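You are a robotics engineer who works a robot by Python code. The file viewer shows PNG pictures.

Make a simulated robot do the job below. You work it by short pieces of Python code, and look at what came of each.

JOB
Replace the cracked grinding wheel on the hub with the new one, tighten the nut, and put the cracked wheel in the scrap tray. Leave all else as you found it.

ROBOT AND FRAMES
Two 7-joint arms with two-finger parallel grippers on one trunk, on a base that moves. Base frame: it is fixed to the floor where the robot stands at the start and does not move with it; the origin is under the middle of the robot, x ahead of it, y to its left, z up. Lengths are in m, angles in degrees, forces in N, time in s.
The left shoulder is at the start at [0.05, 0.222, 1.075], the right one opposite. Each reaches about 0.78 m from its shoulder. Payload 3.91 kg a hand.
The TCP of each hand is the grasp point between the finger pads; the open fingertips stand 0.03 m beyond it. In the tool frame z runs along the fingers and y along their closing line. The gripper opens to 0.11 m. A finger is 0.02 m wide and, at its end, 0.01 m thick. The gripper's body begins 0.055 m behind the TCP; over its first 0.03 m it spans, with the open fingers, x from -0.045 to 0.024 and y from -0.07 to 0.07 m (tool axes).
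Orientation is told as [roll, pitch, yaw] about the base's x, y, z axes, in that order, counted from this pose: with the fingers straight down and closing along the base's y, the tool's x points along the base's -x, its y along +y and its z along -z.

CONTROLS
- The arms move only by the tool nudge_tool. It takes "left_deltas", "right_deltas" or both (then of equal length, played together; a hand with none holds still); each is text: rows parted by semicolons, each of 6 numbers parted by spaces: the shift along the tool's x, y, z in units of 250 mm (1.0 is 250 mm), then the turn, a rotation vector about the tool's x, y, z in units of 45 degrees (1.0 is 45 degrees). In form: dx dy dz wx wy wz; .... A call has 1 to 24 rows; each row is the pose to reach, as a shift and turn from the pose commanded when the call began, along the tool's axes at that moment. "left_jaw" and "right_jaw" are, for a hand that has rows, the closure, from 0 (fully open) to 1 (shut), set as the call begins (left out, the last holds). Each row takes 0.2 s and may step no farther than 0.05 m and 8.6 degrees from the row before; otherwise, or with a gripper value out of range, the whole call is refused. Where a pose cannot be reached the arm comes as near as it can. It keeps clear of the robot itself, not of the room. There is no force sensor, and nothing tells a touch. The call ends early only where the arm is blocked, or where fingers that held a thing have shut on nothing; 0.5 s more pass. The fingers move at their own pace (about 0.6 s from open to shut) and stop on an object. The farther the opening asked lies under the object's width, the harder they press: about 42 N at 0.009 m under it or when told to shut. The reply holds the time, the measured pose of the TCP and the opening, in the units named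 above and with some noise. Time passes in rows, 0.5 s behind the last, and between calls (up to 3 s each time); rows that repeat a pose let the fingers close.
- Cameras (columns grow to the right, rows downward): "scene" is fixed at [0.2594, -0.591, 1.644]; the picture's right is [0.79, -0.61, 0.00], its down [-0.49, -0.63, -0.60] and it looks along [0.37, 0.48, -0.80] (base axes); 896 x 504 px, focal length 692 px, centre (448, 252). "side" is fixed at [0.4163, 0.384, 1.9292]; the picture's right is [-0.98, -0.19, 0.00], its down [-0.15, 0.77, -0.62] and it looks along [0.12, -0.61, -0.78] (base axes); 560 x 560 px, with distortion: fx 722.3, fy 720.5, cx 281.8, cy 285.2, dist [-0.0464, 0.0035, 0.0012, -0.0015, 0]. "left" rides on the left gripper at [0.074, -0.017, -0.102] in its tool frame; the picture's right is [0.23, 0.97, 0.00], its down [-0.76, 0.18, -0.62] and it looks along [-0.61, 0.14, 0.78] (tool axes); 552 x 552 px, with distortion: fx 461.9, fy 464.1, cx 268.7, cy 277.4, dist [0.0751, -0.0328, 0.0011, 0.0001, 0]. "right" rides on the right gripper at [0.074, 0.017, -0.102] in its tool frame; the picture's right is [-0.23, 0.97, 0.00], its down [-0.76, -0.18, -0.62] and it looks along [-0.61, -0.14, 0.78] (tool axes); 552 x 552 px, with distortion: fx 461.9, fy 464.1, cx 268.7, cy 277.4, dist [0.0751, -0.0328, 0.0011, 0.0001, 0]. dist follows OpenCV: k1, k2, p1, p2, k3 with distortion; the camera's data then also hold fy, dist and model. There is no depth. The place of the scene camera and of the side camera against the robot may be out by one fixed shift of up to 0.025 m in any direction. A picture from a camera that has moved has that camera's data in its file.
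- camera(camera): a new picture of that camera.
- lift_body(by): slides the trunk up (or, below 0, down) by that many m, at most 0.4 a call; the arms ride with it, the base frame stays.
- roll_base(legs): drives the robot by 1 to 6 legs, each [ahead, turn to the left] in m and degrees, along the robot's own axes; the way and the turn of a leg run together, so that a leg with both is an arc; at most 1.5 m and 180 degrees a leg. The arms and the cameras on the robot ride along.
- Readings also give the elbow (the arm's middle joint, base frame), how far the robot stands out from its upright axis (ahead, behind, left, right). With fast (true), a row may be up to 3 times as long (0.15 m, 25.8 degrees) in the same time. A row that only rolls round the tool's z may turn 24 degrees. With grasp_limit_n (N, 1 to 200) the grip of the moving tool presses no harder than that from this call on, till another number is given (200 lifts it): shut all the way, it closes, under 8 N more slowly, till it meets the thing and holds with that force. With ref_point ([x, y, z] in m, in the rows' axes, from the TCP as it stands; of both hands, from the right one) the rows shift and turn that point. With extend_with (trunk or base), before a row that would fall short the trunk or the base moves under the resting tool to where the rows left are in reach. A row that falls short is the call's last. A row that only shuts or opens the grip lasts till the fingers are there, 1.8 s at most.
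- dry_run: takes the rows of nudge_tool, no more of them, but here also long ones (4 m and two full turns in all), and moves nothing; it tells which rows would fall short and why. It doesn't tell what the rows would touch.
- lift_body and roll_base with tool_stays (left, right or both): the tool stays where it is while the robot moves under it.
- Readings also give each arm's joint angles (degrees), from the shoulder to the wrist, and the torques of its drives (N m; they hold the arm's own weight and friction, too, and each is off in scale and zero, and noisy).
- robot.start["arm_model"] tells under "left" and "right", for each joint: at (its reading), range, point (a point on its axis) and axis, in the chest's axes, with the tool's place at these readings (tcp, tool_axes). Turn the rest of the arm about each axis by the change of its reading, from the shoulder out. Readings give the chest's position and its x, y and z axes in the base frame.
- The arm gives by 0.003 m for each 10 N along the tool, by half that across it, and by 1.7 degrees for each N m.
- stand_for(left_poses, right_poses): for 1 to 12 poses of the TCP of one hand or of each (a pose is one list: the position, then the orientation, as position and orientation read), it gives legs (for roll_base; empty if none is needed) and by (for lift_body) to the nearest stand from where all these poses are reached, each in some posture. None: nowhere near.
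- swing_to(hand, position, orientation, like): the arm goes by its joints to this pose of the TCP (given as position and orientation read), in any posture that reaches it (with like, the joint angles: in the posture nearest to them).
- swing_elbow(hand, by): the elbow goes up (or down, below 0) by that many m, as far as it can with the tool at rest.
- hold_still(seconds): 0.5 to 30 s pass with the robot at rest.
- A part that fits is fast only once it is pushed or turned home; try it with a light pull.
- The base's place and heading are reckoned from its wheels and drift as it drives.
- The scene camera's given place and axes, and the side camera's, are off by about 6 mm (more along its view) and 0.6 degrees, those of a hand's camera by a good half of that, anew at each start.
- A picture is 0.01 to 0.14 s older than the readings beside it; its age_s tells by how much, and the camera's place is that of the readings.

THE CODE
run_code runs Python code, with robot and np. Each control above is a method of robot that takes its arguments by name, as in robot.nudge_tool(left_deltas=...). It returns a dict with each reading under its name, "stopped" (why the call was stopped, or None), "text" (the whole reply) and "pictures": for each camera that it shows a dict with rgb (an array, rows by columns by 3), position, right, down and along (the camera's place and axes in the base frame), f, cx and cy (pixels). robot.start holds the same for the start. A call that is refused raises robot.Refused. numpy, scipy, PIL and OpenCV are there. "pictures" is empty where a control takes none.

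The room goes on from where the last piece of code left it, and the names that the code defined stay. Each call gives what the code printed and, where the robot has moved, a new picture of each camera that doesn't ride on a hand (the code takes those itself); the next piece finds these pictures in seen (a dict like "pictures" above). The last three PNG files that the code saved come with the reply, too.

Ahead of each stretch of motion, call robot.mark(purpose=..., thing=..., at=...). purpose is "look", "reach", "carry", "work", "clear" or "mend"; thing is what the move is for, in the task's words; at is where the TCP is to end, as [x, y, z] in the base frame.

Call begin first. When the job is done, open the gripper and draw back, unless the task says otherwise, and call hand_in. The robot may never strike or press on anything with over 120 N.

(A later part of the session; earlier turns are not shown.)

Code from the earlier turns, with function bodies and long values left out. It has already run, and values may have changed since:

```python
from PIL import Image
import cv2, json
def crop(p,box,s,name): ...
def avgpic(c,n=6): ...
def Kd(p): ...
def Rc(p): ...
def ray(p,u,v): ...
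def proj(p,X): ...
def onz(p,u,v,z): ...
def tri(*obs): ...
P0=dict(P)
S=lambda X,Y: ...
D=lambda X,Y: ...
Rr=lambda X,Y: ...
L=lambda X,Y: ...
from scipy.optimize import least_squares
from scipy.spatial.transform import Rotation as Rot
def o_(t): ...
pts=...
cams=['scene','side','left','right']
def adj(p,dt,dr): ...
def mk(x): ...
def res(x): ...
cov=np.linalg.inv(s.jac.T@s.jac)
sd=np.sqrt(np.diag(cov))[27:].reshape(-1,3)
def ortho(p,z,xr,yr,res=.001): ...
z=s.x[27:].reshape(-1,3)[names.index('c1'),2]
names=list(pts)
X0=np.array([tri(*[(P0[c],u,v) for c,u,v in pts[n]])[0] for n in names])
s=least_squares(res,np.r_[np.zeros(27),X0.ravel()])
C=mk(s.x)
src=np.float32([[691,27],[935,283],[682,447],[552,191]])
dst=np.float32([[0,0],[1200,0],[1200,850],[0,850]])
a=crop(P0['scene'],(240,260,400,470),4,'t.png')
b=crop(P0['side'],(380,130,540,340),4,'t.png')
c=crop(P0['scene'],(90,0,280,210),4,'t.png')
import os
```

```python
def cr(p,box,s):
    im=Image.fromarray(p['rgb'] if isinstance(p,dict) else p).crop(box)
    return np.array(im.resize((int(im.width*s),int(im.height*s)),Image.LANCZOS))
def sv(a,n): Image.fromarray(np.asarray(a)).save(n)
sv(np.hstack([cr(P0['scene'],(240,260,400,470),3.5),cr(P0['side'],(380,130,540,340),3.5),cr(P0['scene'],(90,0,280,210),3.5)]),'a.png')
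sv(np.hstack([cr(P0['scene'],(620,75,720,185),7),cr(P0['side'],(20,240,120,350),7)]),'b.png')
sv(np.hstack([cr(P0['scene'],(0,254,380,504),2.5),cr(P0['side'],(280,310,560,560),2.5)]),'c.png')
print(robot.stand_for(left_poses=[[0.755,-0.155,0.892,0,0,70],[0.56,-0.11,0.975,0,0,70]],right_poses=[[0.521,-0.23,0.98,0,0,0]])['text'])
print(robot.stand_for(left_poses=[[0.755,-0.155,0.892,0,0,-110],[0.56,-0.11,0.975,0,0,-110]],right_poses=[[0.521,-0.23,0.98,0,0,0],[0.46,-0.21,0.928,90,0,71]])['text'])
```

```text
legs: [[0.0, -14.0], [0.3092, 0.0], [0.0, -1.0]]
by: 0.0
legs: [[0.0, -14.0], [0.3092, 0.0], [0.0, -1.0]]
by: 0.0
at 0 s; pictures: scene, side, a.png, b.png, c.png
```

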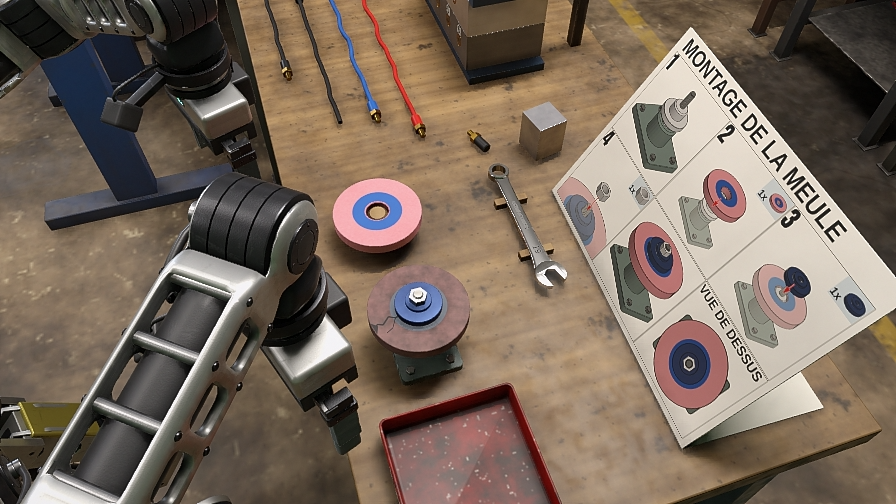

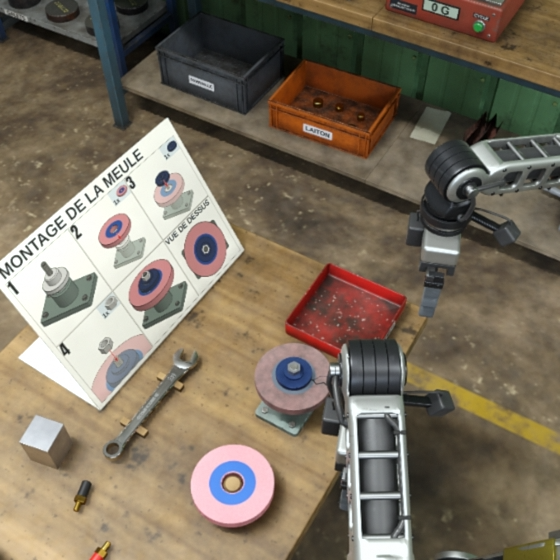

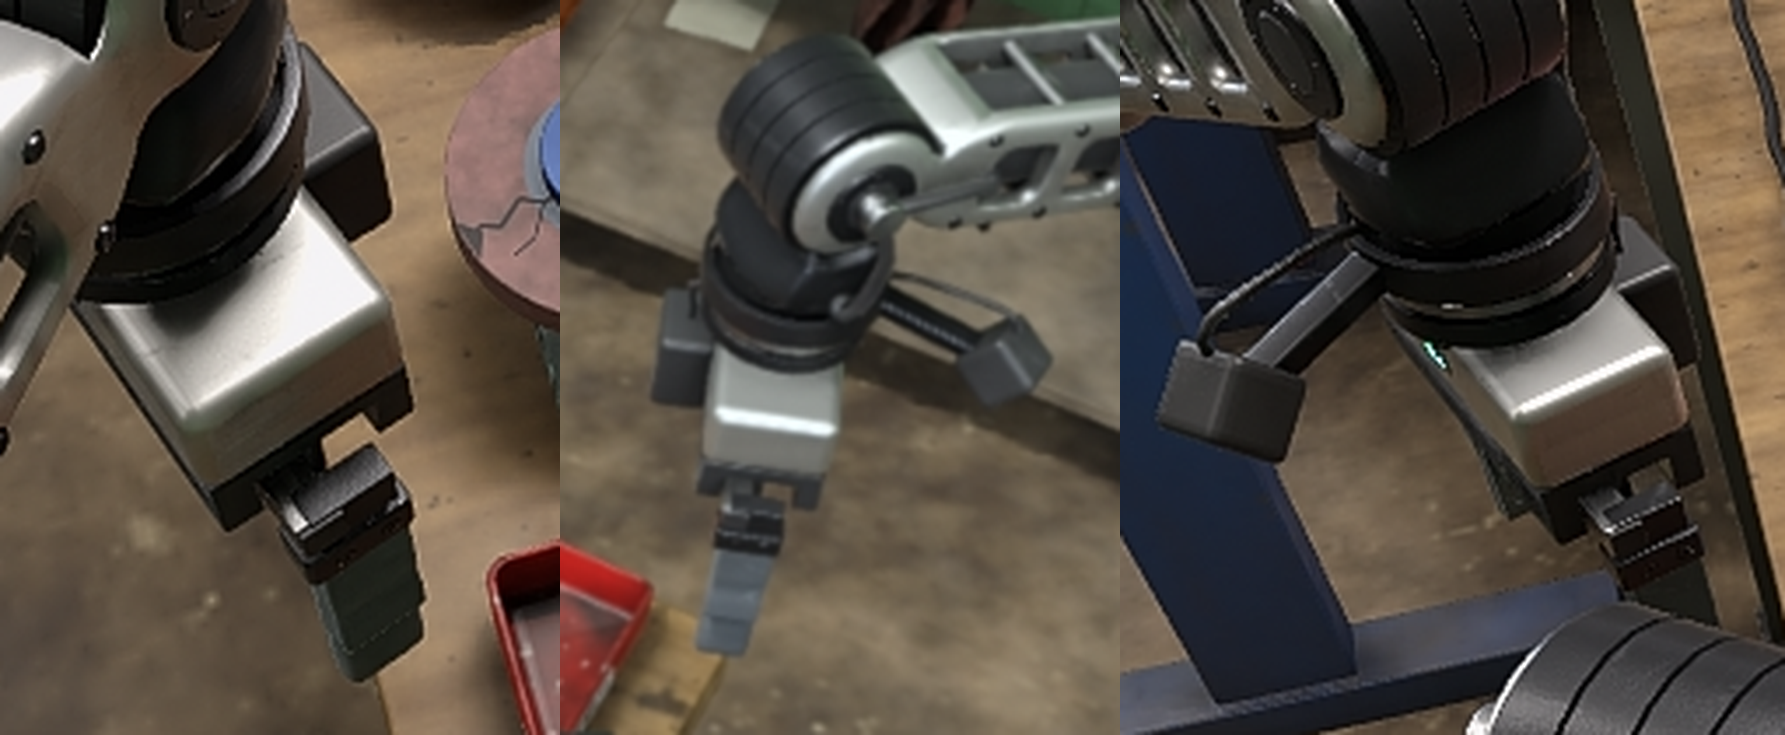

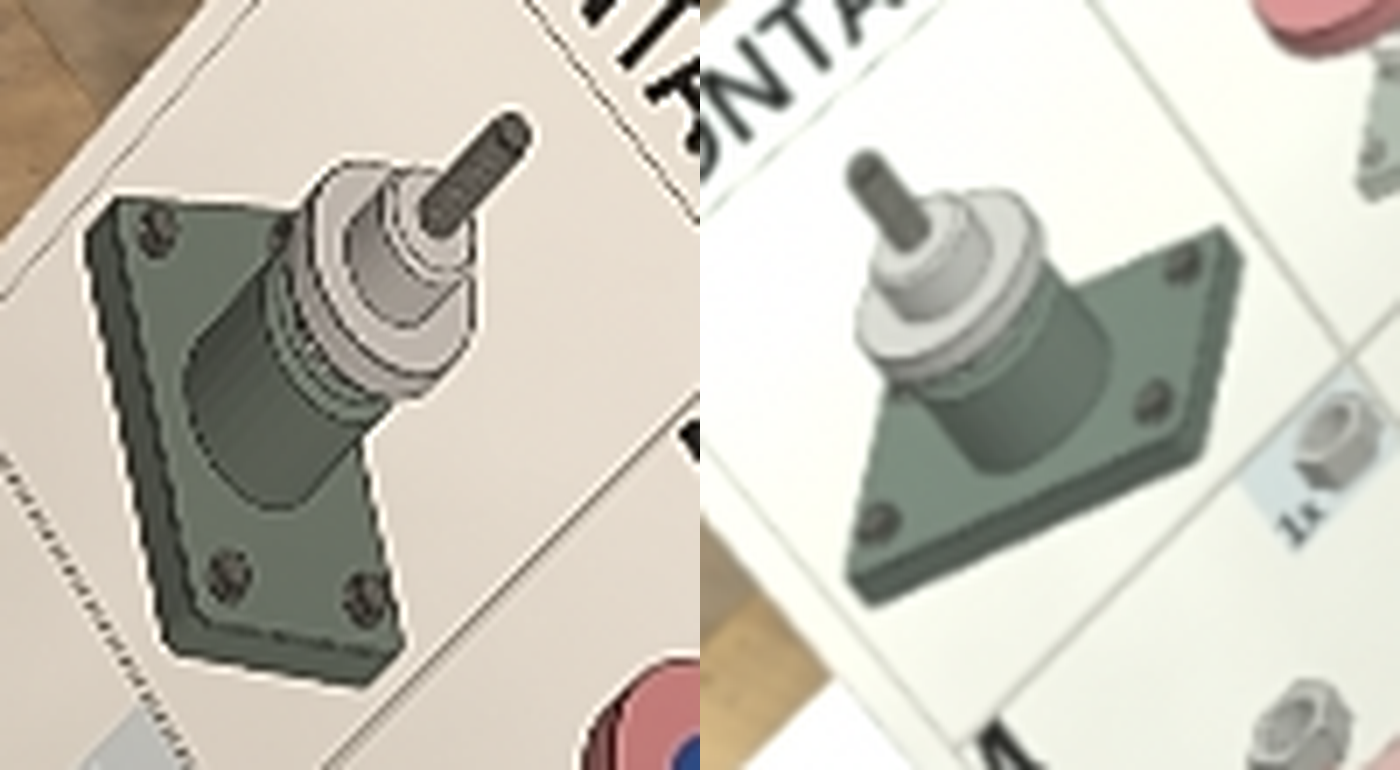

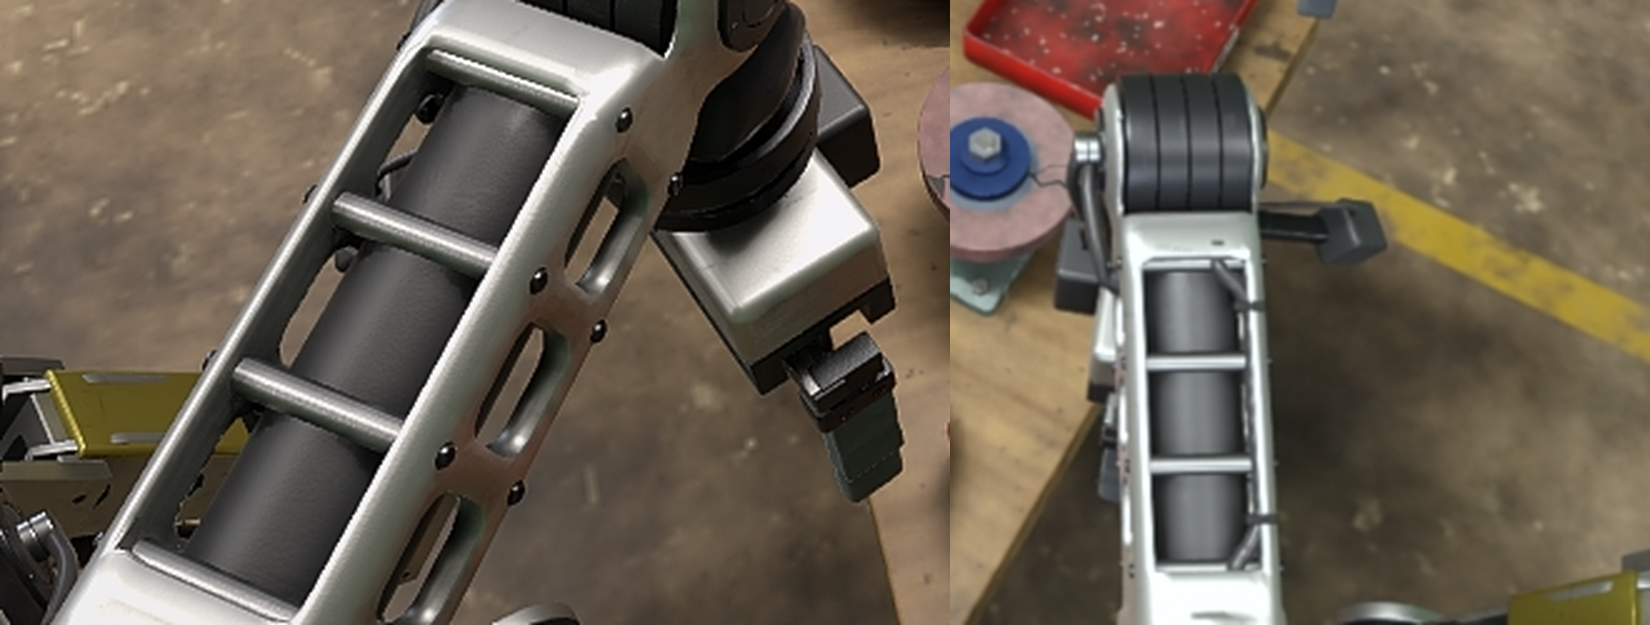

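```python
AM=robot.start['arm_model']
R0=np.diag([-1.,1,-1])
def Rrpy(o): return Rot.from_euler('xyz',o,degrees=True).as_matrix()@R0
def rpy(R): return Rot.from_matrix(R@R0).as_euler('xyz',degrees=True)
def Rz(a): return Rot.from_euler('z',a,degrees=True).as_matrix()
def rod(a,t):
    K=np.array([[0,-a[2],a[1]],[a[2],0,-a[0]],[-a[1],a[0],0]]);return np.eye(3)+np.sin(t)*K+(1-np.cos(t))*K@K
def fk(h,q):
    m=AM[h];R=np.eye(3);t=np.zeros(3);ps=[];ax=[]
    for i in range(7):
        a=np.array(m['axis'][i]);a=a/np.linalg.norm(a);p=np.array(m['point'][i])
        ps.append(R@p+t);ax.append(R@a)
        Ri=rod(a,np.radians(q[i]-m['at'][i]));t=t+R@(p-Ri@p);R=R@Ri
    return R@np.array(m['tcp'])+t,R@np.array(m['tool_axes']).T,np.array(ps),np.array(ax)
def jac(h,q):
    p,R,ps,ax=fk(h,q);return np.vstack([np.cross(ax,p-ps).T,ax.T])
def ik(h,p,R,q0,n=80,cen=.15):
    rg=np.array(AM[h]['range']);q=np.array(q0,float);mid=rg.mean(1);hw=(rg[:,1]-rg[:,0])/2
    for i in range(n):
        p1,R1,ps,ax=fk(h,q);e=np.r_[p-p1,.3*Rot.from_matrix(R@R1.T).as_rotvec()]
        J=np.vstack([np.cross(ax,p1-ps).T,.3*ax.T]);Ji=J.T@np.linalg.inv(J@J.T+1e-4*np.eye(6))
        g=-((q-mid)/hw)**7*(cen if i<n-8 else 0)
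        dq=Ji@e+(np.eye(7)-Ji@J)@g;dq*=min(1,.3/(abs(dq).max()+1e-9));q=np.clip(q+np.degrees(dq),rg[:,0],rg[:,1])
    return q,np.linalg.norm(e),np.min(hw-abs(q-mid))
def Rside(az,pitch=0,up=1):
    z=Rz(az)@np.array([np.cos(np.radians(pitch)),0,-np.sin(np.radians(pitch))]);x=Rz(az)@np.array([0,up,0.]);return np.c_[x,np.cross(z,x),z]
def dirv(a): return np.array([np.cos(np.radians(a)),np.sin(np.radians(a)),0])
hub=np.array([.521,-.2295,0]);nw=np.array([.5806,-.0478,0]);tray=np.array([.456,-.408,0]);Z=np.array([0,0,1.])
def rel(st,p,R):
    return Rz(-st[2])@(np.array(p)-[st[0],st[1],st[3]]),Rz(-st[2])@R
poses={'L_sp':('left',[.757,-.15,.892],Rrpy([0,0,70])),'L_sp2':('left',[.757,-.15,.892],Rrpy([0,0,-110])),
'L_hub40':('left',hub+.12*dirv(40)+.975*Z,Rrpy([0,0,-140])),'L_hub110':('left',hub+.12*dirv(110)+.975*Z,Rrpy([0,0,-70])),
'R_nut':('right',hub+.98*Z,Rrpy([0,0,-60])),'R_put':('right',[.61,-.33,.892],Rrpy([0,0,-60]))}
for up in(1,-1):
    poses['R_hub%d'%up]=('right',hub-.062*dirv(-5)+.926*Z,Rside(-5,0,up));poses['R_new%d'%up]=('right',nw-.062*dirv(-10)+.891*Z,Rside(-10,0,up));poses['R_tray%d'%up]=('right',tray-.05*dirv(-19)+.92*Z,Rside(-19,25,up))
for st in [(.14,-.03,-33,1.10),(.13,-.0,-38,1.10)]:
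    print(st)
    for n,(h,p,R) in poses.items():
        q,e,m=ik(h,*rel(st,p,R),AM[h]['at']);k=fk(h,q)[2];print(n,q.round(),round(e,4),round(m),'elb',k[3].round(2),'wr',k[5].round(2))
```

```text
(0.14, -0.03, -33, 1.1)
L_sp [ 90.  29. -93.  57.  92. -87. 131.] 0.0 28 elb [ 0.32  0.35 -0.  ] wr [ 0.58  0.24 -0.02]
L_sp2 [ 89.  30. -92.  57.  91. -87. -49.] 0.0 28 elb [ 0.32  0.35 -0.01] wr [ 0.58  0.24 -0.02]
L_hub40 [105.  37. -99.  95. 102. -89. -50.] 0.0 26 elb [0.29 0.39 0.06] wr [0.46 0.15 0.06]
L_hub110 [109.  39. -97. 124. 105. -86.  46.] 0.0 20 elb [0.28 0.4  0.08] wr [0.33 0.11 0.06]
R_nut [-66. 147.  78.  93. -70.  80. -74.] 0.2021 0 elb [ 0.29 -0.37  0.1 ] wr [ 0.46 -0.13  0.11]
R_put [-66. 147.  63.  71. -66.  69. -96.] 0.2782 0 elb [ 0.29 -0.37  0.1 ] wr [ 0.54 -0.23  0.08]
R_hub1 [ -66.  147.   32.  144. -164.  115.   86.] 0.4362 0 elb [ 0.29 -0.38  0.09] wr [ 0.23 -0.17 -0.11]
R_new1 [ -66.  147.   63.  140.  -17. -115. -158.] 0.4813 0 elb [ 0.29 -0.37  0.1 ] wr [ 0.26 -0.11 -0.02]
R_tray1 [ -65.  134.   34.  144. -164.   70.   30.] 0.1209 0 elb [ 0.25 -0.43  0.08] wr [ 0.25 -0.2  -0.1 ]
R_hub-1 [ -66.  147.   31.  144. -164.  115.  -94.] 0.4366 0 elb [ 0.29 -0.38  0.09] wr [ 0.23 -0.17 -0.11]
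R_new-1 [ -66.  147.   48.  138. -164.  115.  -84.] 0.5894 0 elb [ 0.29 -0.37  0.09] wr [ 0.27 -0.13 -0.07]
R_tray-1 [ -62.  137.   31.  144. -164.   70. -145.] 0.1234 0 elb [ 0.26 -0.42  0.09] wr [ 0.25 -0.2  -0.1 ]
(0.13, -0.0, -38, 1.1)
L_sp [ 89.  32. -93.  55.  91. -87. 131.] 0.0 28 elb [ 0.31  0.36 -0.  ] wr [ 0.59  0.27 -0.02]
L_sp2 [ 89.  32. -91.  55.  90. -88. -49.] 0.0 27 elb [ 0.31  0.36 -0.01] wr [ 0.59  0.27 -0.02]
L_hub40 [105.  39. -99.  93. 102. -90. -49.] 0.0 25 elb [0.29 0.4  0.06] wr [0.47 0.18 0.06]
L_hub110 [109.  41. -97. 122. 105. -87.  47.] 0.0 22 elb [0.28 0.4  0.08] wr [0.35 0.12 0.06]
R_nut [-66. 147.  77.  88. -69.  80. -81.] 0.2378 0 elb [ 0.29 -0.37  0.1 ] wr [ 0.48 -0.15  0.12]
R_put [ -66.  147.   63.   66.  -65.   69. -102.] 0.332 0 elb [ 0.29 -0.37  0.1 ] wr [ 0.55 -0.25  0.09]
R_hub1 [ -66.  147.   42.  138.  -31. -101. -143.] 0.264 0 elb [ 0.29 -0.37  0.09] wr [ 0.27 -0.15 -0.09]
R_new1 [ -66.  147.   63.  140.  -21. -115. -161.] 0.5002 0 elb [ 0.29 -0.37  0.1 ] wr [ 0.26 -0.11 -0.02]
R_tray1 [ -66.  133.   43.  134. -164.   58.   24.] 0.0855 0 elb [ 0.25 -0.43  0.07] wr [ 0.3  -0.19 -0.08]
R_hub-1 [ -66.  147.   31.  144. -164.  115.  -97.] 0.457 0 elb [ 0.29 -0.38  0.09] wr [ 0.23 -0.17 -0.11]
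R_new-1 [ -66.  147.   46.  138. -164.  115.  -81.] 0.614 0 elb [ 0.29 -0.37  0.09] wr [ 0.27 -0.14 -0.08]
R_tray-1 [ -66.  134.   42.  135. -164.   58. -155.] 0.0925 0 elb [ 0.25 -0.43  0.07] wr [ 0.3  -0.19 -0.09]
at 0 s; pictures: none, as the robot has not moved
```

```python
for st in [(.14,-.03,-33,1.076),(.15,-.03,-30,1.076)]:
    print(st)
    for n,(h,p,R) in poses.items():
        if h=='left' and n!='L_sp2': continue
        for seed in ([100,37,-99,95,-78,89,0],[100,37,-99,95,102,-89,0]):
            q,e,m=ik(h,*rel(st,p,R),seed);k=fk(h,q)[2];print(n,q.round(),round(e,4),round(m),'elb',k[3].round(2),'wr',k[5].round(2))
last=robot.start
def rowstr(p0,R0_,seq):
    return '; '.join(' '.join('%.5f'%v for v in np.r_[R0_.T@(p-p0)/.25,np.degrees(Rot.from_matrix(R0_.T@R).as_rotvec())/45]) for p,R in seq)
st=(.14,-.03,-33,0)
for n in ['L_sp2','R_nut','R_new1','R_new-1','R_hub1','R_tray1']:
    h,p,R=poses[n];p,R=rel(st,p,R)
    try: print(n,robot.dry_run(**{h+'_deltas':rowstr(np.array(last[h+'_position']),Rrpy(last[h+'_orientation']),[(p,R)])})['text'])
    except Exception as e: print(n,e)
```

```text
(0.14, -0.03, -33, 1.076)
L_sp2 [  96.   29. -102.   57.  -81.   86.  130.] 0.0 29 elb [0.32 0.35 0.02] wr [0.58 0.24 0.01]
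L_sp2 [ 93.  29. -96.  57.  95. -88. -49.] 0.0 27 elb [0.32 0.35 0.01] wr [0.58 0.24 0.01]
R_nut [ 112.    5. -100.   82.  -67.   86.  -80.] 0.0 28 elb [ 0.33 -0.23  0.11] wr [0.43 0.04 0.09]
R_nut [110.   6. -97.  81. 110. -88. 101.] 0.0 27 elb [ 0.33 -0.23  0.1 ] wr [0.43 0.04 0.09]
R_put [  94.   -2.  -98.   45.  -82.   87. -106.] 0.0 21 elb [ 0.35 -0.19  0.02] wr [0.56 0.   0.01]
R_put [ 93.  -2. -95.  45.  96. -88.  74.] 0.0 21 elb [ 0.35 -0.19  0.01] wr [0.56 0.   0.01]
R_hub1 [ 124.  -23. -147.  136. -164.  106.   84.] 0.0476 0 elb [ 0.28 -0.1   0.14] wr [ 0.2  -0.06 -0.14]
R_hub1 [ -5.  11. -45. 135. -29. -39. 117.] 0.0 9 elb [ 0.04 -0.26 -0.3 ] wr [ 0.21 -0.08 -0.15]
R_new1 [  93.  -23. -128.  103. -164.  109.   43.] 0.1303 0 elb [ 0.32 -0.09  0.  ] wr [ 0.2   0.1  -0.18]
R_new1 [  3. -14. -73. 100. -73. -54. 150.] 0.0 9 elb [ 0.07 -0.13 -0.28] wr [ 0.15  0.13 -0.18]
R_tray1 [  55.   63.  -74.  144. -164.   69.  -14.] 0.0566 0 elb [ 0.18 -0.48 -0.08] wr [ 0.25 -0.2  -0.07]
R_tray1 [ 13.  40. -28. 144.   9. -73. 130.] 0.0 0 elb [ 0.12 -0.41 -0.22] wr [ 0.26 -0.2  -0.08]
R_hub-1 [ -29.  -23.  -28.  135. -162.   34.   43.] 0.0011 0 elb [-0.07 -0.1  -0.24] wr [ 0.21 -0.08 -0.15]
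R_hub-1 [ 55.  31. -98. 135. -39. -77.  -4.] 0.0 9 elb [ 0.26 -0.36 -0.16] wr [ 0.21 -0.08 -0.15]
R_new-1 [  77.  -18. -119.  111. -164.  104.  172.] 0.2643 0 elb [ 0.32 -0.11 -0.07] wr [ 0.14  0.09 -0.17]
R_new-1 [ 31. -10. -93. 100. -54. -80. -16.] 0.0 13 elb [ 0.2  -0.15 -0.25] wr [ 0.15  0.13 -0.19]
R_tray-1 [  11.   37.  -25.  144. -164.   74.  126.] 0.0437 0 elb [ 0.12 -0.4  -0.23] wr [ 0.25 -0.2  -0.08]
R_tray-1 [ 73.  63. -94. 144.   5. -68.  -5.] 0.0 0 elb [ 0.19 -0.48 -0.05] wr [ 0.26 -0.2  -0.08]
(0.15, -0.03, -30, 1.076)
L_sp2 [  96.   24. -102.   56.  -80.   85.  130.] 0.0 30 elb [0.33 0.33 0.03] wr [0.59 0.2  0.01]
L_sp2 [ 93.  25. -96.  56.  95. -88. -49.] 0.0 27 elb [0.33 0.33 0.01] wr [0.59 0.2  0.01]
R_nut [ 113.   11. -100.   88.  -68.   85.  -76.] 0.0 30 elb [ 0.32 -0.26  0.11] wr [0.42 0.01 0.09]
R_nut [111.  11. -98.  88. 110. -87. 105.] 0.0 28 elb [ 0.33 -0.26  0.1 ] wr [0.42 0.01 0.09]
R_put [  95.    6.  -99.   57.  -81.   86. -100.] 0.0 29 elb [ 0.35 -0.24  0.02] wr [ 0.55 -0.03  0.01]
R_put [ 94.   7. -97.  57.  97. -87.  80.] 0.0 28 elb [ 0.35 -0.24  0.02] wr [ 0.55 -0.03  0.01]
R_hub1 [ 122.  -23. -147.  139. -164.  111.   85.] 0.0398 0 elb [ 0.29 -0.1   0.13] wr [ 0.18 -0.07 -0.14]
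R_hub1 [ -9.  13. -43. 139. -32. -39. 119.] 0.0 5 elb [ 0.02 -0.28 -0.29] wr [ 0.19 -0.09 -0.15]
R_new1 [  93.  -23. -129.  105. -164.  112.   44.] 0.1087 0 elb [ 0.32 -0.09  0.  ] wr [ 0.19  0.09 -0.18]
R_new1 [  1. -12. -73. 103. -74. -56. 150.] 0.0 11 elb [ 0.06 -0.14 -0.29] wr [ 0.14  0.11 -0.18]
R_tray1 [  56.   70.  -78.  144. -164.   69.   -9.] 0.0806 0 elb [ 0.15 -0.49 -0.06] wr [ 0.25 -0.22 -0.08]
R_tray1 [  8.  47. -24. 144.   8. -72. 135.] 0.0348 0 elb [ 0.1  -0.43 -0.2 ] wr [ 0.25 -0.22 -0.09]
R_hub-1 [ -33.  -23.  -26.  139. -160.   33.   40.] 0.0003 0 elb [-0.08 -0.1  -0.24] wr [ 0.19 -0.09 -0.15]
R_hub-1 [ 50.  35. -96. 139. -42. -78.  -6.] 0.0 5 elb [ 0.24 -0.38 -0.16] wr [ 0.19 -0.09 -0.15]
R_new-1 [  77.  -16. -120.  113. -164.  108.  172.] 0.2696 0 elb [ 0.32 -0.12 -0.07] wr [ 0.14  0.08 -0.17]
R_new-1 [ 30.  -8. -92. 103. -56. -83. -17.] 0.0 15 elb [ 0.2  -0.16 -0.25] wr [ 0.14  0.11 -0.19]
R_tray-1 [   4.   40.  -19.  144. -164.   73.  128.] 0.0556 0 elb [ 0.08 -0.41 -0.23] wr [ 0.25 -0.22 -0.09]
R_tray-1 [ 71.  70. -93. 144.   3. -68.  -4.] 0.0353 0 elb [ 0.16 -0.49 -0.04] wr [ 0.25 -0.22 -0.08]
L_sp2 every row is in reach
R_nut right hand would fall short: row 1 (row 1: the arm would meet the other arm; short by 0.187 m and 12.0 degrees; the last pose is in reach with the trunk moved by 0.15 m; with extend_with the robot looks for a place from which the rows are in reach)
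R_new1 right hand would fall short: row 1 (row 1: joint 4 at its end (1 is at the shoulder); short by 0.33 m and 61.0 degrees; another posture of the arm reaches the last pose; with extend_with the robot looks for a place from which the rows are in reach)
R_new-1 right hand would fall short: row 1 (row 1: joint 2 at its end (1 is at the shoulder); short by 0.353 m and 81.0 degrees; another posture of the arm reaches the last pose; with extend_with the robot looks for a place from which the rows are in reach)
R_hub1 right hand would fall short: row 1 (row 1: joint 4 at its end (1 is at the shoulder); short by 0.188 m and 50.0 degrees; another posture of the arm reaches the last pose; with extend_with the robot looks for a place from which the rows are in reach)
R_tray1 right hand would fall short: row 1 (row 1: joint 4 at its end (1 is at the shoulder); short by 0.063 m and 22.0 degrees; another posture of the arm reaches the last pose; with extend_with the robot looks for a place from which the rows are in reach)
at 0 s; pictures: scene, side
```

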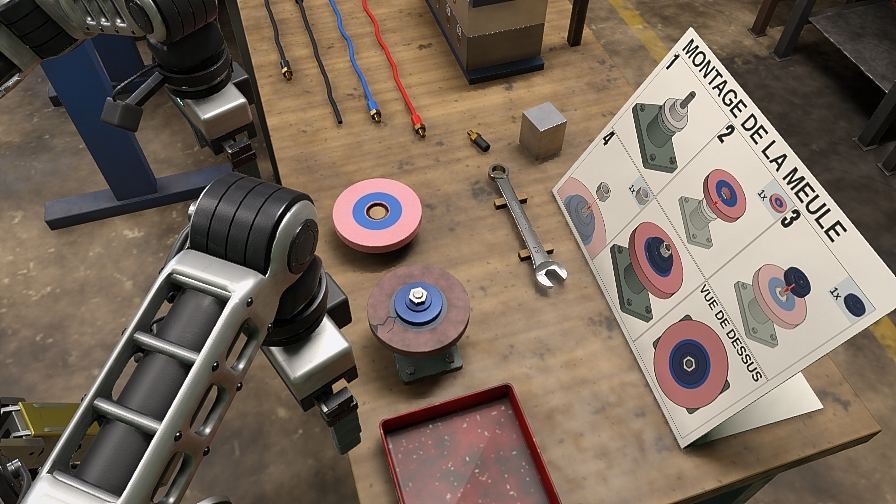

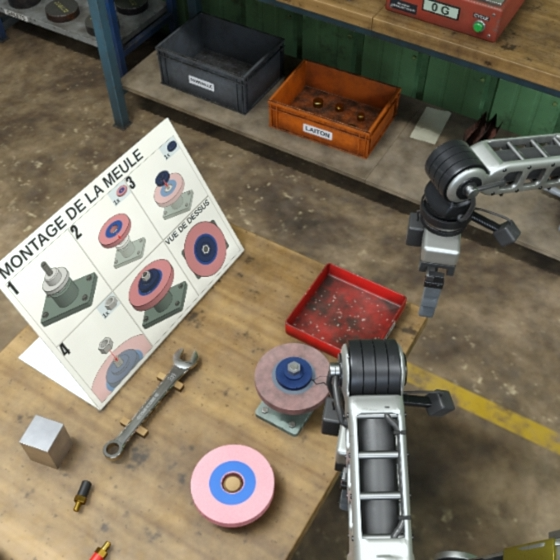

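```python
import time
t=time.time()
for i in range(4):
    r=robot.camera(camera='left');p=r['pictures']['left'];print(p['position'],p['along'],p['right'],list(r.keys()))
print(time.time()-t)
for i in range(2):
    r=robot.dry_run(left_deltas='0 0 0 0 0 0');print({k:v for k,v in r.items() if k!='pictures'})
print(time.time()-t)
poses['L_hub70']=('left',hub+.12*dirv(70)+.975*Z,Rrpy([0,0,-110]))
poses['R_put']=('right',[.59,-.325,.892],Rrpy([0,0,-30]))
for st in [(.215,-.045,-14,1.076),(.06,-.006,-14,1.076)]:
    print(st)
    for n,(h,p,R) in poses.items():
        if (st[0]>.1)!=(n=='L_sp2') or n=='L_sp': continue
        for seed in ([100,37,-99,95,-78,89,0],[100,37,-99,95,102,-89,0]):
            q,e,m=ik(h,*rel(st,p,R),seed);k=fk(h,q)[2];print(n,q.round(),round(e,4),round(m),'elb',k[3].round(2),'wr',k[5].round(2))
```

```text
[ 0.3277 -0.0503  1.2101] [ 0.6072  0.1414 -0.782 ] [-0.2273  0.9738 -0.0005] ['stopped', 'text', 'taken', 'pictures']
[ 0.3277 -0.0503  1.2101] [ 0.6072  0.1414 -0.782 ] [-0.2273  0.9738 -0.0005] ['stopped', 'text', 'taken', 'pictures']
[ 0.3277 -0.0503  1.2101] [ 0.6072  0.1414 -0.782 ] [-0.2273  0.9738 -0.0005] ['stopped', 'text', 'taken', 'pictures']
[ 0.3277 -0.0503  1.2101] [ 0.6072  0.1414 -0.782 ] [-0.2273  0.9738 -0.0005] ['stopped', 'text', 'taken', 'pictures']
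1.966334342956543
{'stopped': None, 'text': 'every row is in reach', 'every row is in reach': ''}
{'stopped': None, 'text': 'every row is in reach', 'every row is in reach': ''}
2.1677138805389404
(0.215, -0.045, -14, 1.076)
L_sp2 [  97.    5. -102.   55.  -78.   84.  133.] 0.0 28 elb [0.35 0.23 0.03] wr [0.55 0.03 0.01]
L_sp2 [ 94.   6. -96.  55.  96. -88. -47.] 0.0 27 elb [0.35 0.23 0.02] wr [0.55 0.03 0.01]
(0.06, -0.006, -14, 1.076)
L_hub40 [102. -10. -99.  29. -74.  95.  92.] 0.0 13 elb [0.33 0.15 0.06] wr [ 0.57 -0.01  0.09]
L_hub40 [101. -10. -93.  29. 100. -97. -88.] 0.0 13 elb [0.34 0.15 0.05] wr [ 0.57 -0.01  0.09]
L_hub110 [ 104.   12.  -92.   86.  -76.   92. -162.] 0.0 10 elb [0.34 0.27 0.07] wr [ 0.43 -0.01  0.09]
L_hub110 [109.  12. -98.  86. 109. -88.  17.] 0.0 27 elb [0.33 0.26 0.09] wr [ 0.43 -0.01  0.09]
R_nut [ 110.   24. -103.   80.  -71.   89.  -81.] 0.0 26 elb [ 0.31 -0.33  0.09] wr [ 0.5  -0.11  0.09]
R_nut [ 109.   24. -101.   79.  107.  -90.  100.] 0.0 25 elb [ 0.32 -0.33  0.09] wr [ 0.5  -0.11  0.09]
R_put [  94.   21.  -98.   52.  -83.   87. -133.] 0.0 28 elb [ 0.33 -0.31  0.02] wr [ 0.59 -0.18  0.01]
R_put [ 93.  21. -96.  52.  95. -88.  47.] 0.0 27 elb [ 0.33 -0.31  0.01] wr [ 0.59 -0.18  0.01]
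R_hub1 [ 122.   -8. -147.  137. -164.  104.   83.] 0.1012 0 elb [ 0.31 -0.17  0.14] wr [ 0.22 -0.08 -0.12]
R_hub1 [ -6.  12. -25. 134. -28. -40. 120.] 0.0 10 elb [ 0.04 -0.28 -0.29] wr [ 0.25 -0.14 -0.15]
R_new1 [ 102.  -21. -137.  101. -159.  102.   54.] 0.0 2 elb [ 0.32 -0.1   0.04] wr [ 0.26  0.07 -0.18]
R_new1 [ 11.  -9. -55. 101. -69. -57. 151.] 0.0 14 elb [ 0.11 -0.16 -0.28] wr [ 0.26  0.07 -0.18]
R_tray1 [  64.   82.  -83.  142. -164.   65.   -2.] 0.0595 0 elb [ 0.11 -0.51 -0.02] wr [ 0.26 -0.27 -0.07]
R_tray1 [  9.  72. -23. 142.   8. -67. 161.] 0.0 2 elb [ 0.08 -0.5  -0.1 ] wr [ 0.26 -0.27 -0.08]
R_hub-1 [ -17.  -23.   -8.  134. -164.   34.   52.] 0.0108 0 elb [-0.01 -0.1  -0.27] wr [ 0.25 -0.15 -0.15]
R_hub-1 [ 57.  48. -93. 134. -37. -79.   4.] 0.0 10 elb [ 0.23 -0.43 -0.12] wr [ 0.25 -0.14 -0.15]
R_new-1 [  77.    3. -114.  111. -164.  102.  172.] 0.2654 0 elb [ 0.34 -0.22 -0.07] wr [ 0.24  0.04 -0.17]
R_new-1 [ 54.   3. -94. 101. -37. -94.  -1.] 0.0 21 elb [ 0.29 -0.22 -0.18] wr [ 0.26  0.07 -0.19]
R_tray-1 [  -1.   59.  -10.  142. -164.   69.  146.] 0.0378 0 elb [ 0.07 -0.47 -0.16] wr [ 0.26 -0.27 -0.08]
R_tray-1 [ 73.  82. -93. 142.   6. -65.  -0.] 0.0 2 elb [ 0.11 -0.51 -0.02] wr [ 0.26 -0.27 -0.08]
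L_hub70 [ 111.    6. -107.   65.  -65.   86.  138.] 0.0 29 elb [0.33 0.24 0.1 ] wr [0.51 0.01 0.09]
L_hub70 [106.   8. -98.  65. 106. -91. -40.] 0.0 24 elb [0.34 0.24 0.08] wr [0.51 0.01 0.09]
at 0 s; pictures: scene, side
```

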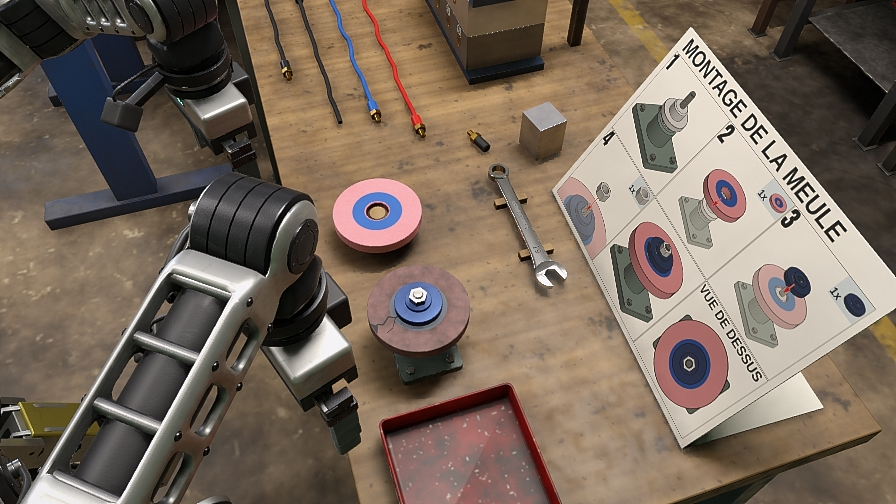

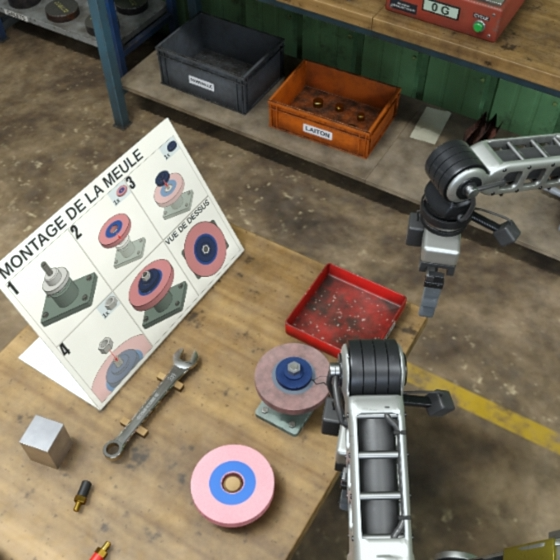

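```python
nvec=dirv(-19);tvec=dirv(71)
nt=lambda X:np.array([X@nvec,X@tvec,X[2]]).round(3)
for c,uvs in [('right',[(172,42),(227,50),(197,2),(234,2)]),('left',[(508,186),(490,215),(551,235),(551,270),(476,260)])]:
    for uv in uvs: print(c,uv,[nt(onz(C[c],*uv,z)) for z in (0,.3,.6,.8)])
print('edge',[nt(onz(C['right'],*uv,.86)) for uv in [(83,42),(500,92)]],[nt(onz(C['left'],*uv,.86)) for uv in [(65,2),(420,235)]])
V=np.array([onz(C['right'],330+x/5,170+y/5,.961) for x,y in [(598,601),(649,640),(625,697),(551,714),(500,677),(524,620)]])
c=V.mean(0);print(c,np.degrees(np.arctan2(*(V-c)[:,1::-1].T))%60,np.linalg.norm(V-c,axis=1))
sv(np.hstack([cr(P0['right'],(60,0,300,120),3.5),cr(P0['left'],(432,170,552,290),3.5)]),'a.png')
print(robot.stand_for(left_poses=[[0.70,-0.13,0.892,0,0,-110]])['text'])
print(robot.stand_for(left_poses=[[0.9,-0.2,0.892,0,0,-110]])['text'])
print(robot.stand_for(left_poses=[[0.56,-0.117,0.975,0,0,-110]],right_poses=[list(poses[n][1])+list(rpy(poses[n][2])) for n in ['R_nut','R_hub-1','R_new-1','R_tray-1']])['text'])
```

```text
right (172, 42) [array([ 0.626, -0.41 ,  0.   ]), array([ 0.557, -0.36 ,  0.3  ]), array([ 0.489, -0.311,  0.6  ]), array([ 0.443, -0.278,  0.8  ])]
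right (227, 50) [array([ 0.629, -0.279,  0.   ]), array([ 0.56 , -0.261,  0.3  ]), array([ 0.49 , -0.244,  0.6  ]), array([ 0.444, -0.232,  0.8  ])]
right (197, 2) [array([ 0.538, -0.35 ,  0.   ]), array([ 0.491, -0.315,  0.3  ]), array([ 0.444, -0.281,  0.6  ]), array([ 0.412, -0.257,  0.8  ])]
right (234, 2) [array([ 0.529, -0.267,  0.   ]), array([ 0.484, -0.252,  0.3  ]), array([ 0.439, -0.238,  0.6  ]), array([ 0.409, -0.228,  0.8  ])]
left (508, 186) [array([0.501, 0.972, 0.   ]), array([0.458, 0.746, 0.3  ]), array([0.415, 0.519, 0.6  ]), array([0.386, 0.368, 0.8  ])]
left (490, 215) [array([0.593, 1.004, 0.   ]), array([0.527, 0.77 , 0.3  ]), array([0.461, 0.535, 0.6  ]), array([0.417, 0.379, 0.8  ])]
left (551, 235) [array([0.546, 1.214, 0.   ]), array([0.492, 0.927, 0.3  ]), array([0.437, 0.641, 0.6  ]), array([0.401, 0.45 , 0.8  ])]
left (551, 270) [array([0.633, 1.328, 0.   ]), array([0.557, 1.013, 0.3  ]), array([0.481, 0.699, 0.6  ]), array([0.431, 0.489, 0.8  ])]
left (476, 260) [array([0.731, 1.097, 0.   ]), array([0.63, 0.84, 0.3 ]), array([0.53 , 0.582, 0.6  ]), array([0.464, 0.411, 0.8  ])]
edge [array([ 0.436, -0.331,  0.86 ]), array([ 0.44 , -0.019,  0.86 ])] [array([ 0.442, -0.025,  0.86 ]), array([0.45 , 0.296, 0.86 ])]
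[ 0.5202 -0.2299  0.961 ] [42.7707 37.2643 37.4502 42.2147 36.7885 37.0067] [0.0116 0.011  0.0124 0.0115 0.0111 0.0121]
legs: [[0.0, -18.4], [0.2372, 0.0], [0.0, 3.4]]
by: 0.0
legs: [[0.0, -18.4], [0.2372, 0.0], [0.0, -71.6]]
by: 0.0
legs: [[0.0, -45.0], [0.1061, 0.0], [0.0, 30.0]]
by: 0.1
at 0 s; pictures: scene, side, a.png
```

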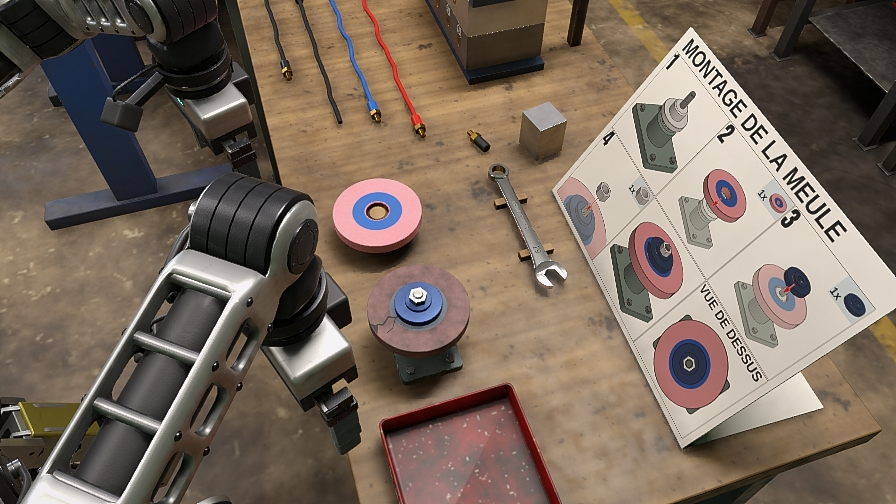

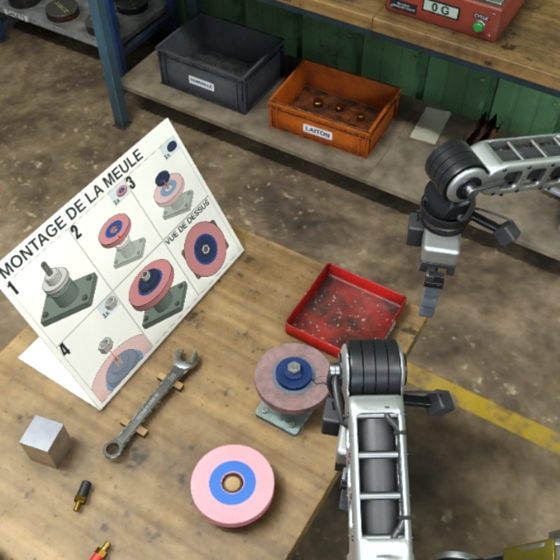

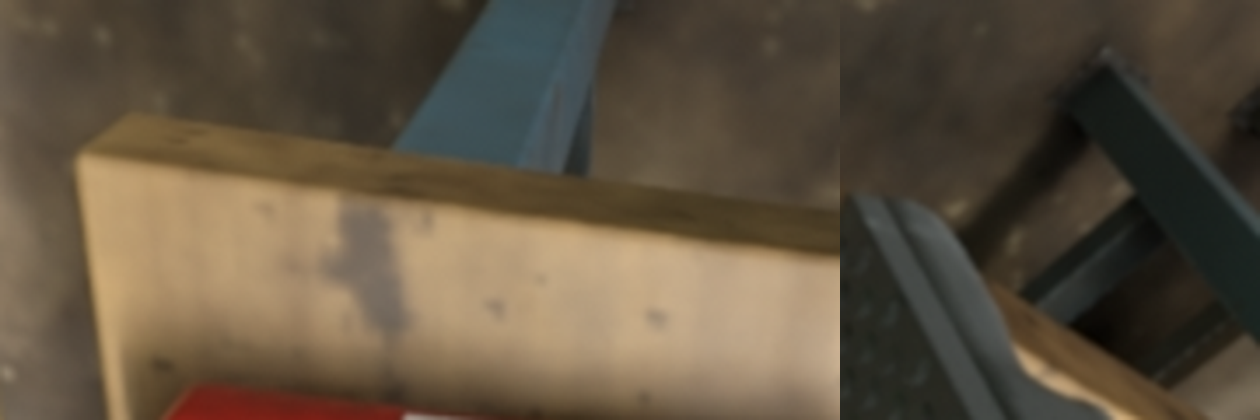

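```python
LOG=[];PIC={}
def show(r,hs=('left','right')):
    global last
    last=r;LOG.append({k:v for k,v in r.items() if k!='pictures'})
    print('t',r.get('clock'),'stopped:',r['stopped'],'base',r.get('robot x, y, heading'),'chest',r.get('chest position'),'pics',list(r['pictures']))
    for h in hs: print(' ',h,r[h+'_position'],r[h+'_orientation'],'gap',r[h+'_finger_gap'],'q',r[h+'_joint angles'],'tau',r[h+'_joint torques'])
    return r
# camera in tool frame, from the start
CT={}
for h in('left','right'):
    Rt=np.array(AM[h]['tool_axes']).T;pt=np.array(AM[h]['tcp'])+[0,0,1.0752]
    CT[h]=(Rt.T@(P0[h]['position']-pt),Rot.from_matrix(Rt.T@Rc(P0[h]).T).as_matrix());print(CT[h])
def toolof(h,p):
    R=Rot.from_matrix(Rc(p).T@CT[h][1].T).as_matrix();return p['position']-R@CT[h][0],R
def snap(tag,cs=('left','right','scene','side'),n=3):
    PIC[tag]={c:avgpic(c,n) for c in cs}
    for h in cs:
        if h in CT:
            p,R=toolof(h,PIC[tag][h]);print('  cam-tool',h,p,rpy(R).round(2))
    return PIC[tag]
robot.mark(purpose='reach',thing='spanner',at=[.757,-.15,.892])
r=show(robot.roll_base(legs=[[0.17,-24]]));print(r['text'])
Q=snap('b1');sv(np.hstack([Q['left']['rgb'],Q['right']['rgb']]),'a.png')
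```

```text
(array([ 0.0746, -0.0174, -0.1023]), array([[ 0.2265, -0.7615, -0.6073],
       [ 0.974 ,  0.1773,  0.1409],
       [ 0.0004, -0.6235,  0.7818]]))
(array([ 0.0735,  0.0173, -0.1018]), array([[-0.2284, -0.7622, -0.6057],
       [ 0.9736, -0.1792, -0.1417],
       [-0.0005, -0.6221,  0.783 ]]))
t 1.9 stopped: None base [0.1641, -0.035, -23.6] chest [0.167, -0.0355, 1.0754] pics []
  left [0.5216, -0.2263, 1.1076] [0.0, 0.0, -23.6] gap 0.11 q [109.4, 3.3, -71.5, 75.1, 105.1, -113.0, 78.2] tau [10.91, 2.85, 6.2, -0.78, 0.11, -0.12, -0.07]
  right [0.3415, -0.4672, 1.1292] [0.0, 0.0, -23.7] gap 0.1101 q [-5.8, 125.2, 32.2, 105.3, -49.0, 100.6, -148.6] tau [4.97, 10.34, 4.56, -4.08, 0.08, 0.09, 0.03]
clock: 1.9
left_position: [0.5216, -0.2263, 1.1076]
left_orientation: [0.0, 0.0, -23.6]
left_finger_gap: 0.11
left_joint angles: [109.4, 3.3, -71.5, 75.1, 105.1, -113.0, 78.2]
left_joint torques: [10.91, 2.85, 6.2, -0.78, 0.11, -0.12, -0.07]
left_elbow: [0.5556, 0.0344, 1.1813]
right_position: [0.3415, -0.4672, 1.1292]
right_orientation: [0.0, 0.0, -23.7]
right_finger_gap: 0.1101
right_joint angles: [-5.8, 125.2, 32.2, 105.3, -49.0, 100.6, -148.6]
right_joint torques: [4.97, 10.34, 4.56, -4.08, 0.08, 0.09, 0.03]
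right_elbow: [0.0643, -0.4918, 1.2532]
trunk travel left (down, up): [-0.317, 0.165]
robot x, y, heading: [0.1641, -0.035, -23.6]
stands out: [0.447, 0.293, 0.293, 0.534]
chest position: [0.167, -0.0355, 1.0754]
chest axes: [[0.9166, -0.3998, -0.0002], [0.3998, 0.9166, 0.0002], [0.0001, -0.0003, 1.0]]
  cam-tool left [ 0.5217 -0.2273  1.1087] [  0.03  -0.08 -23.48]
  cam-tool right [ 0.3416 -0.4673  1.1279] [  0.01  -0.11 -23.52]
at 2 s; pictures: scene, side, a.png
```

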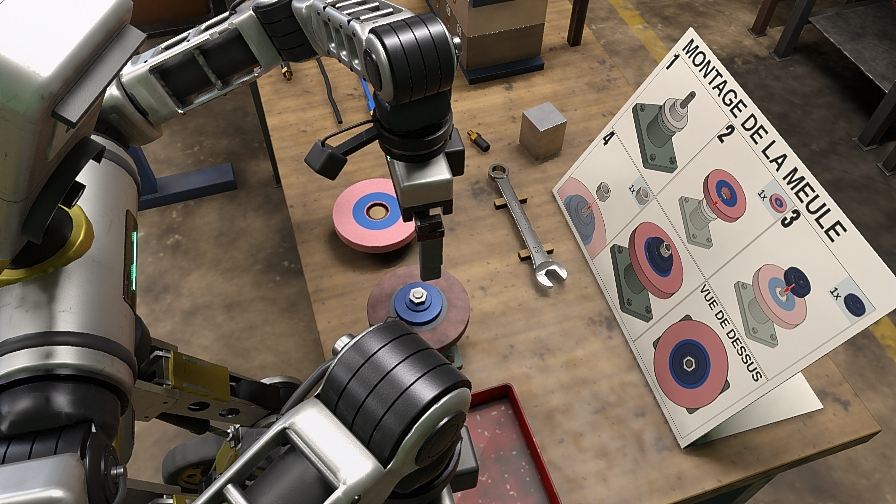

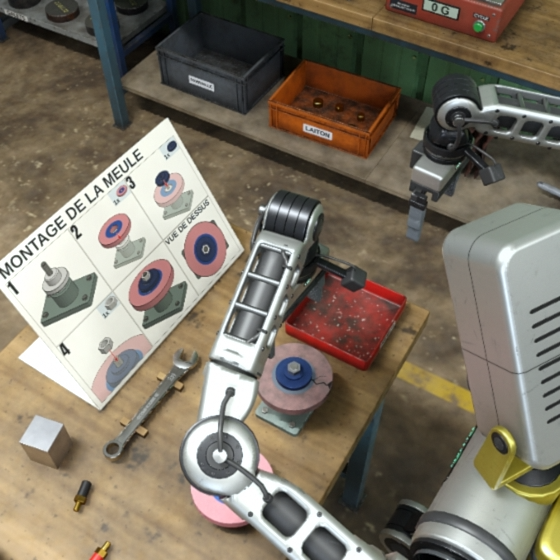

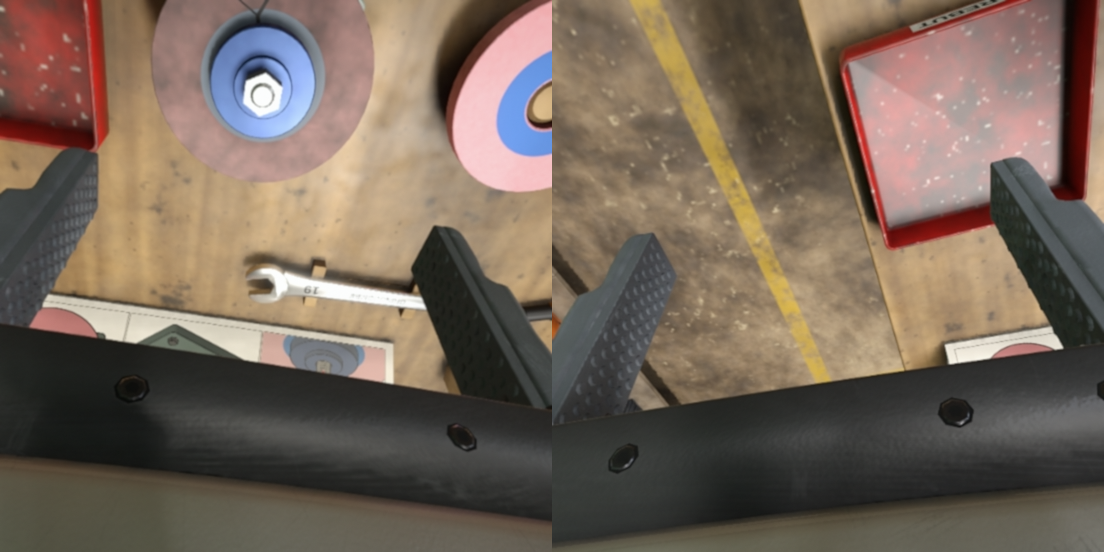

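```python
o,d=ray(C['scene'],691,27);c2=np.array([.8321,-.1455,.86]);X=o+d*((c2-o)@dirv(68))/(d@dirv(68));print('card',nt(c2),nt(X))
from scipy.spatial.transform import Slerp
cmd={'left':(np.array([.5217,-.2271,1.1083]),Rrpy([0,0,-23.55])),'right':(np.array([.3416,-.4673,1.1287]),Rrpy([0,0,-23.6]))}
def path(p0,R0_,wps,v=.04,w=7.5,blend=0.25,ease=1.0,nmin=2):
    Ps=[np.array(p0,float)]+[np.array(a[0],float) for a in wps];Rs=[R0_]
    for a in wps: Rs.append(Rs[-1] if a[1] is None else a[1])
    T=[0]
    for i,a in enumerate(wps):
        vv=a[2] if len(a)>2 else v
        T.append(T[-1]+max(np.linalg.norm(Ps[i+1]-Ps[i])/vv,np.degrees(Rot.from_matrix(Rs[i].T@Rs[i+1]).magnitude())/w,1e-3))
    T=np.array(T);n=max(nmin,int(np.ceil(T[-1]+2*ease)));sl=Slerp(T,Rot.from_matrix(np.array(Rs)));Ps=np.array(Ps);out=[]
    for k in range(1,n+1):
        t=-ease+(T[-1]+2*ease)*k/n
        tm=np.clip(t+np.linspace(-ease,ease,21),0,T[-1]).mean();b=min(blend*2,tm,T[-1]-tm)
        ts=np.clip(tm+np.linspace(-b,b,11),0,T[-1])
        out.append((np.array([np.interp(ts,T,Ps[:,j]).mean() for j in range(3)]),sl(ts).mean().as_matrix()))
    return out
def play(seqs,gap={},dry=False,quiet=False,**kw):
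    n=max(len(s) for s in seqs.values());seqs={h:list(s)+[s[-1]]*(n-len(s)) for h,s in seqs.items()}
    if dry:
        k=int(np.ceil(n/24));return robot.dry_run(**{h+'_deltas':rowstr(*cmd[h],s[::-1][::k][::-1]) for h,s in seqs.items()})['text']
    m=int(np.ceil(n/np.ceil(n/24)))
    for i in range(0,n,m):
        a={h+'_deltas':rowstr(*cmd[h],s[i:i+m]) for h,s in seqs.items()}
        if i==0: a.update({h+'_jaw':float(np.clip(1-g/.11,0,1)) for h,g in gap.items()})
        r=robot.nudge_tool(**a,**kw)
        for h,s in seqs.items(): cmd[h]=s[i:i+m][-1]
        if r['stopped']: print('STOPPED',r['text']);break
    if quiet:
        global last
        last=r;LOG.append({k:v for k,v in r.items() if k!='pictures'})
    else:
        show(r,list(seqs))
        for h in seqs: print('  cmd',h,cmd[h][0],rpy(cmd[h][1]).round(2))
    LOG[-1]['cmd']=dict(cmd)
    return r
def go(h,wps,gap=None,dry=False,kw={},check=True,quiet=False,**k):
    s=path(*cmd[h],wps,**k)
    if dry or check:
        t=play({h:s},dry=True)
        if dry: return len(s),t
        if 'every row' not in t: raise RuntimeError(t)
    return play({h:s},{} if gap is None else {h:gap},quiet=quiet,**kw)
r=go('left',[([.752,-.155,1.0],Rrpy([0,0,-109]))],gap=.05)
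Q=snap('sp1');sv(cr(Q['left'],(0,0,552,400),2),'a.png')
```

```text
card [0.834 0.133 0.86 ] [0.986 0.125 1.121]
t 5.1 stopped: None base [0.1646, -0.0351, -23.6] chest [0.1674, -0.0355, 1.0752] pics []
  left [0.7527, -0.1549, 0.9991] [0.1, 0.0, -109.1] gap 0.0495 q [101.8, 12.4, -89.2, 45.7, 95.9, -100.3, -51.5] tau [14.79, 1.63, 4.71, -0.32, 0.02, -0.06, -0.04]
  cmd left [ 0.752 -0.155  1.   ] [   0.    0. -109.]
  cam-tool left [ 0.7526 -0.1562  0.9991] [   0.12   -0.03 -109.06]
  cam-tool right [ 0.3417 -0.4675  1.1281] [ -0.01  -0.13 -23.54]
at 5 s; pictures: scene, side, a.png
```

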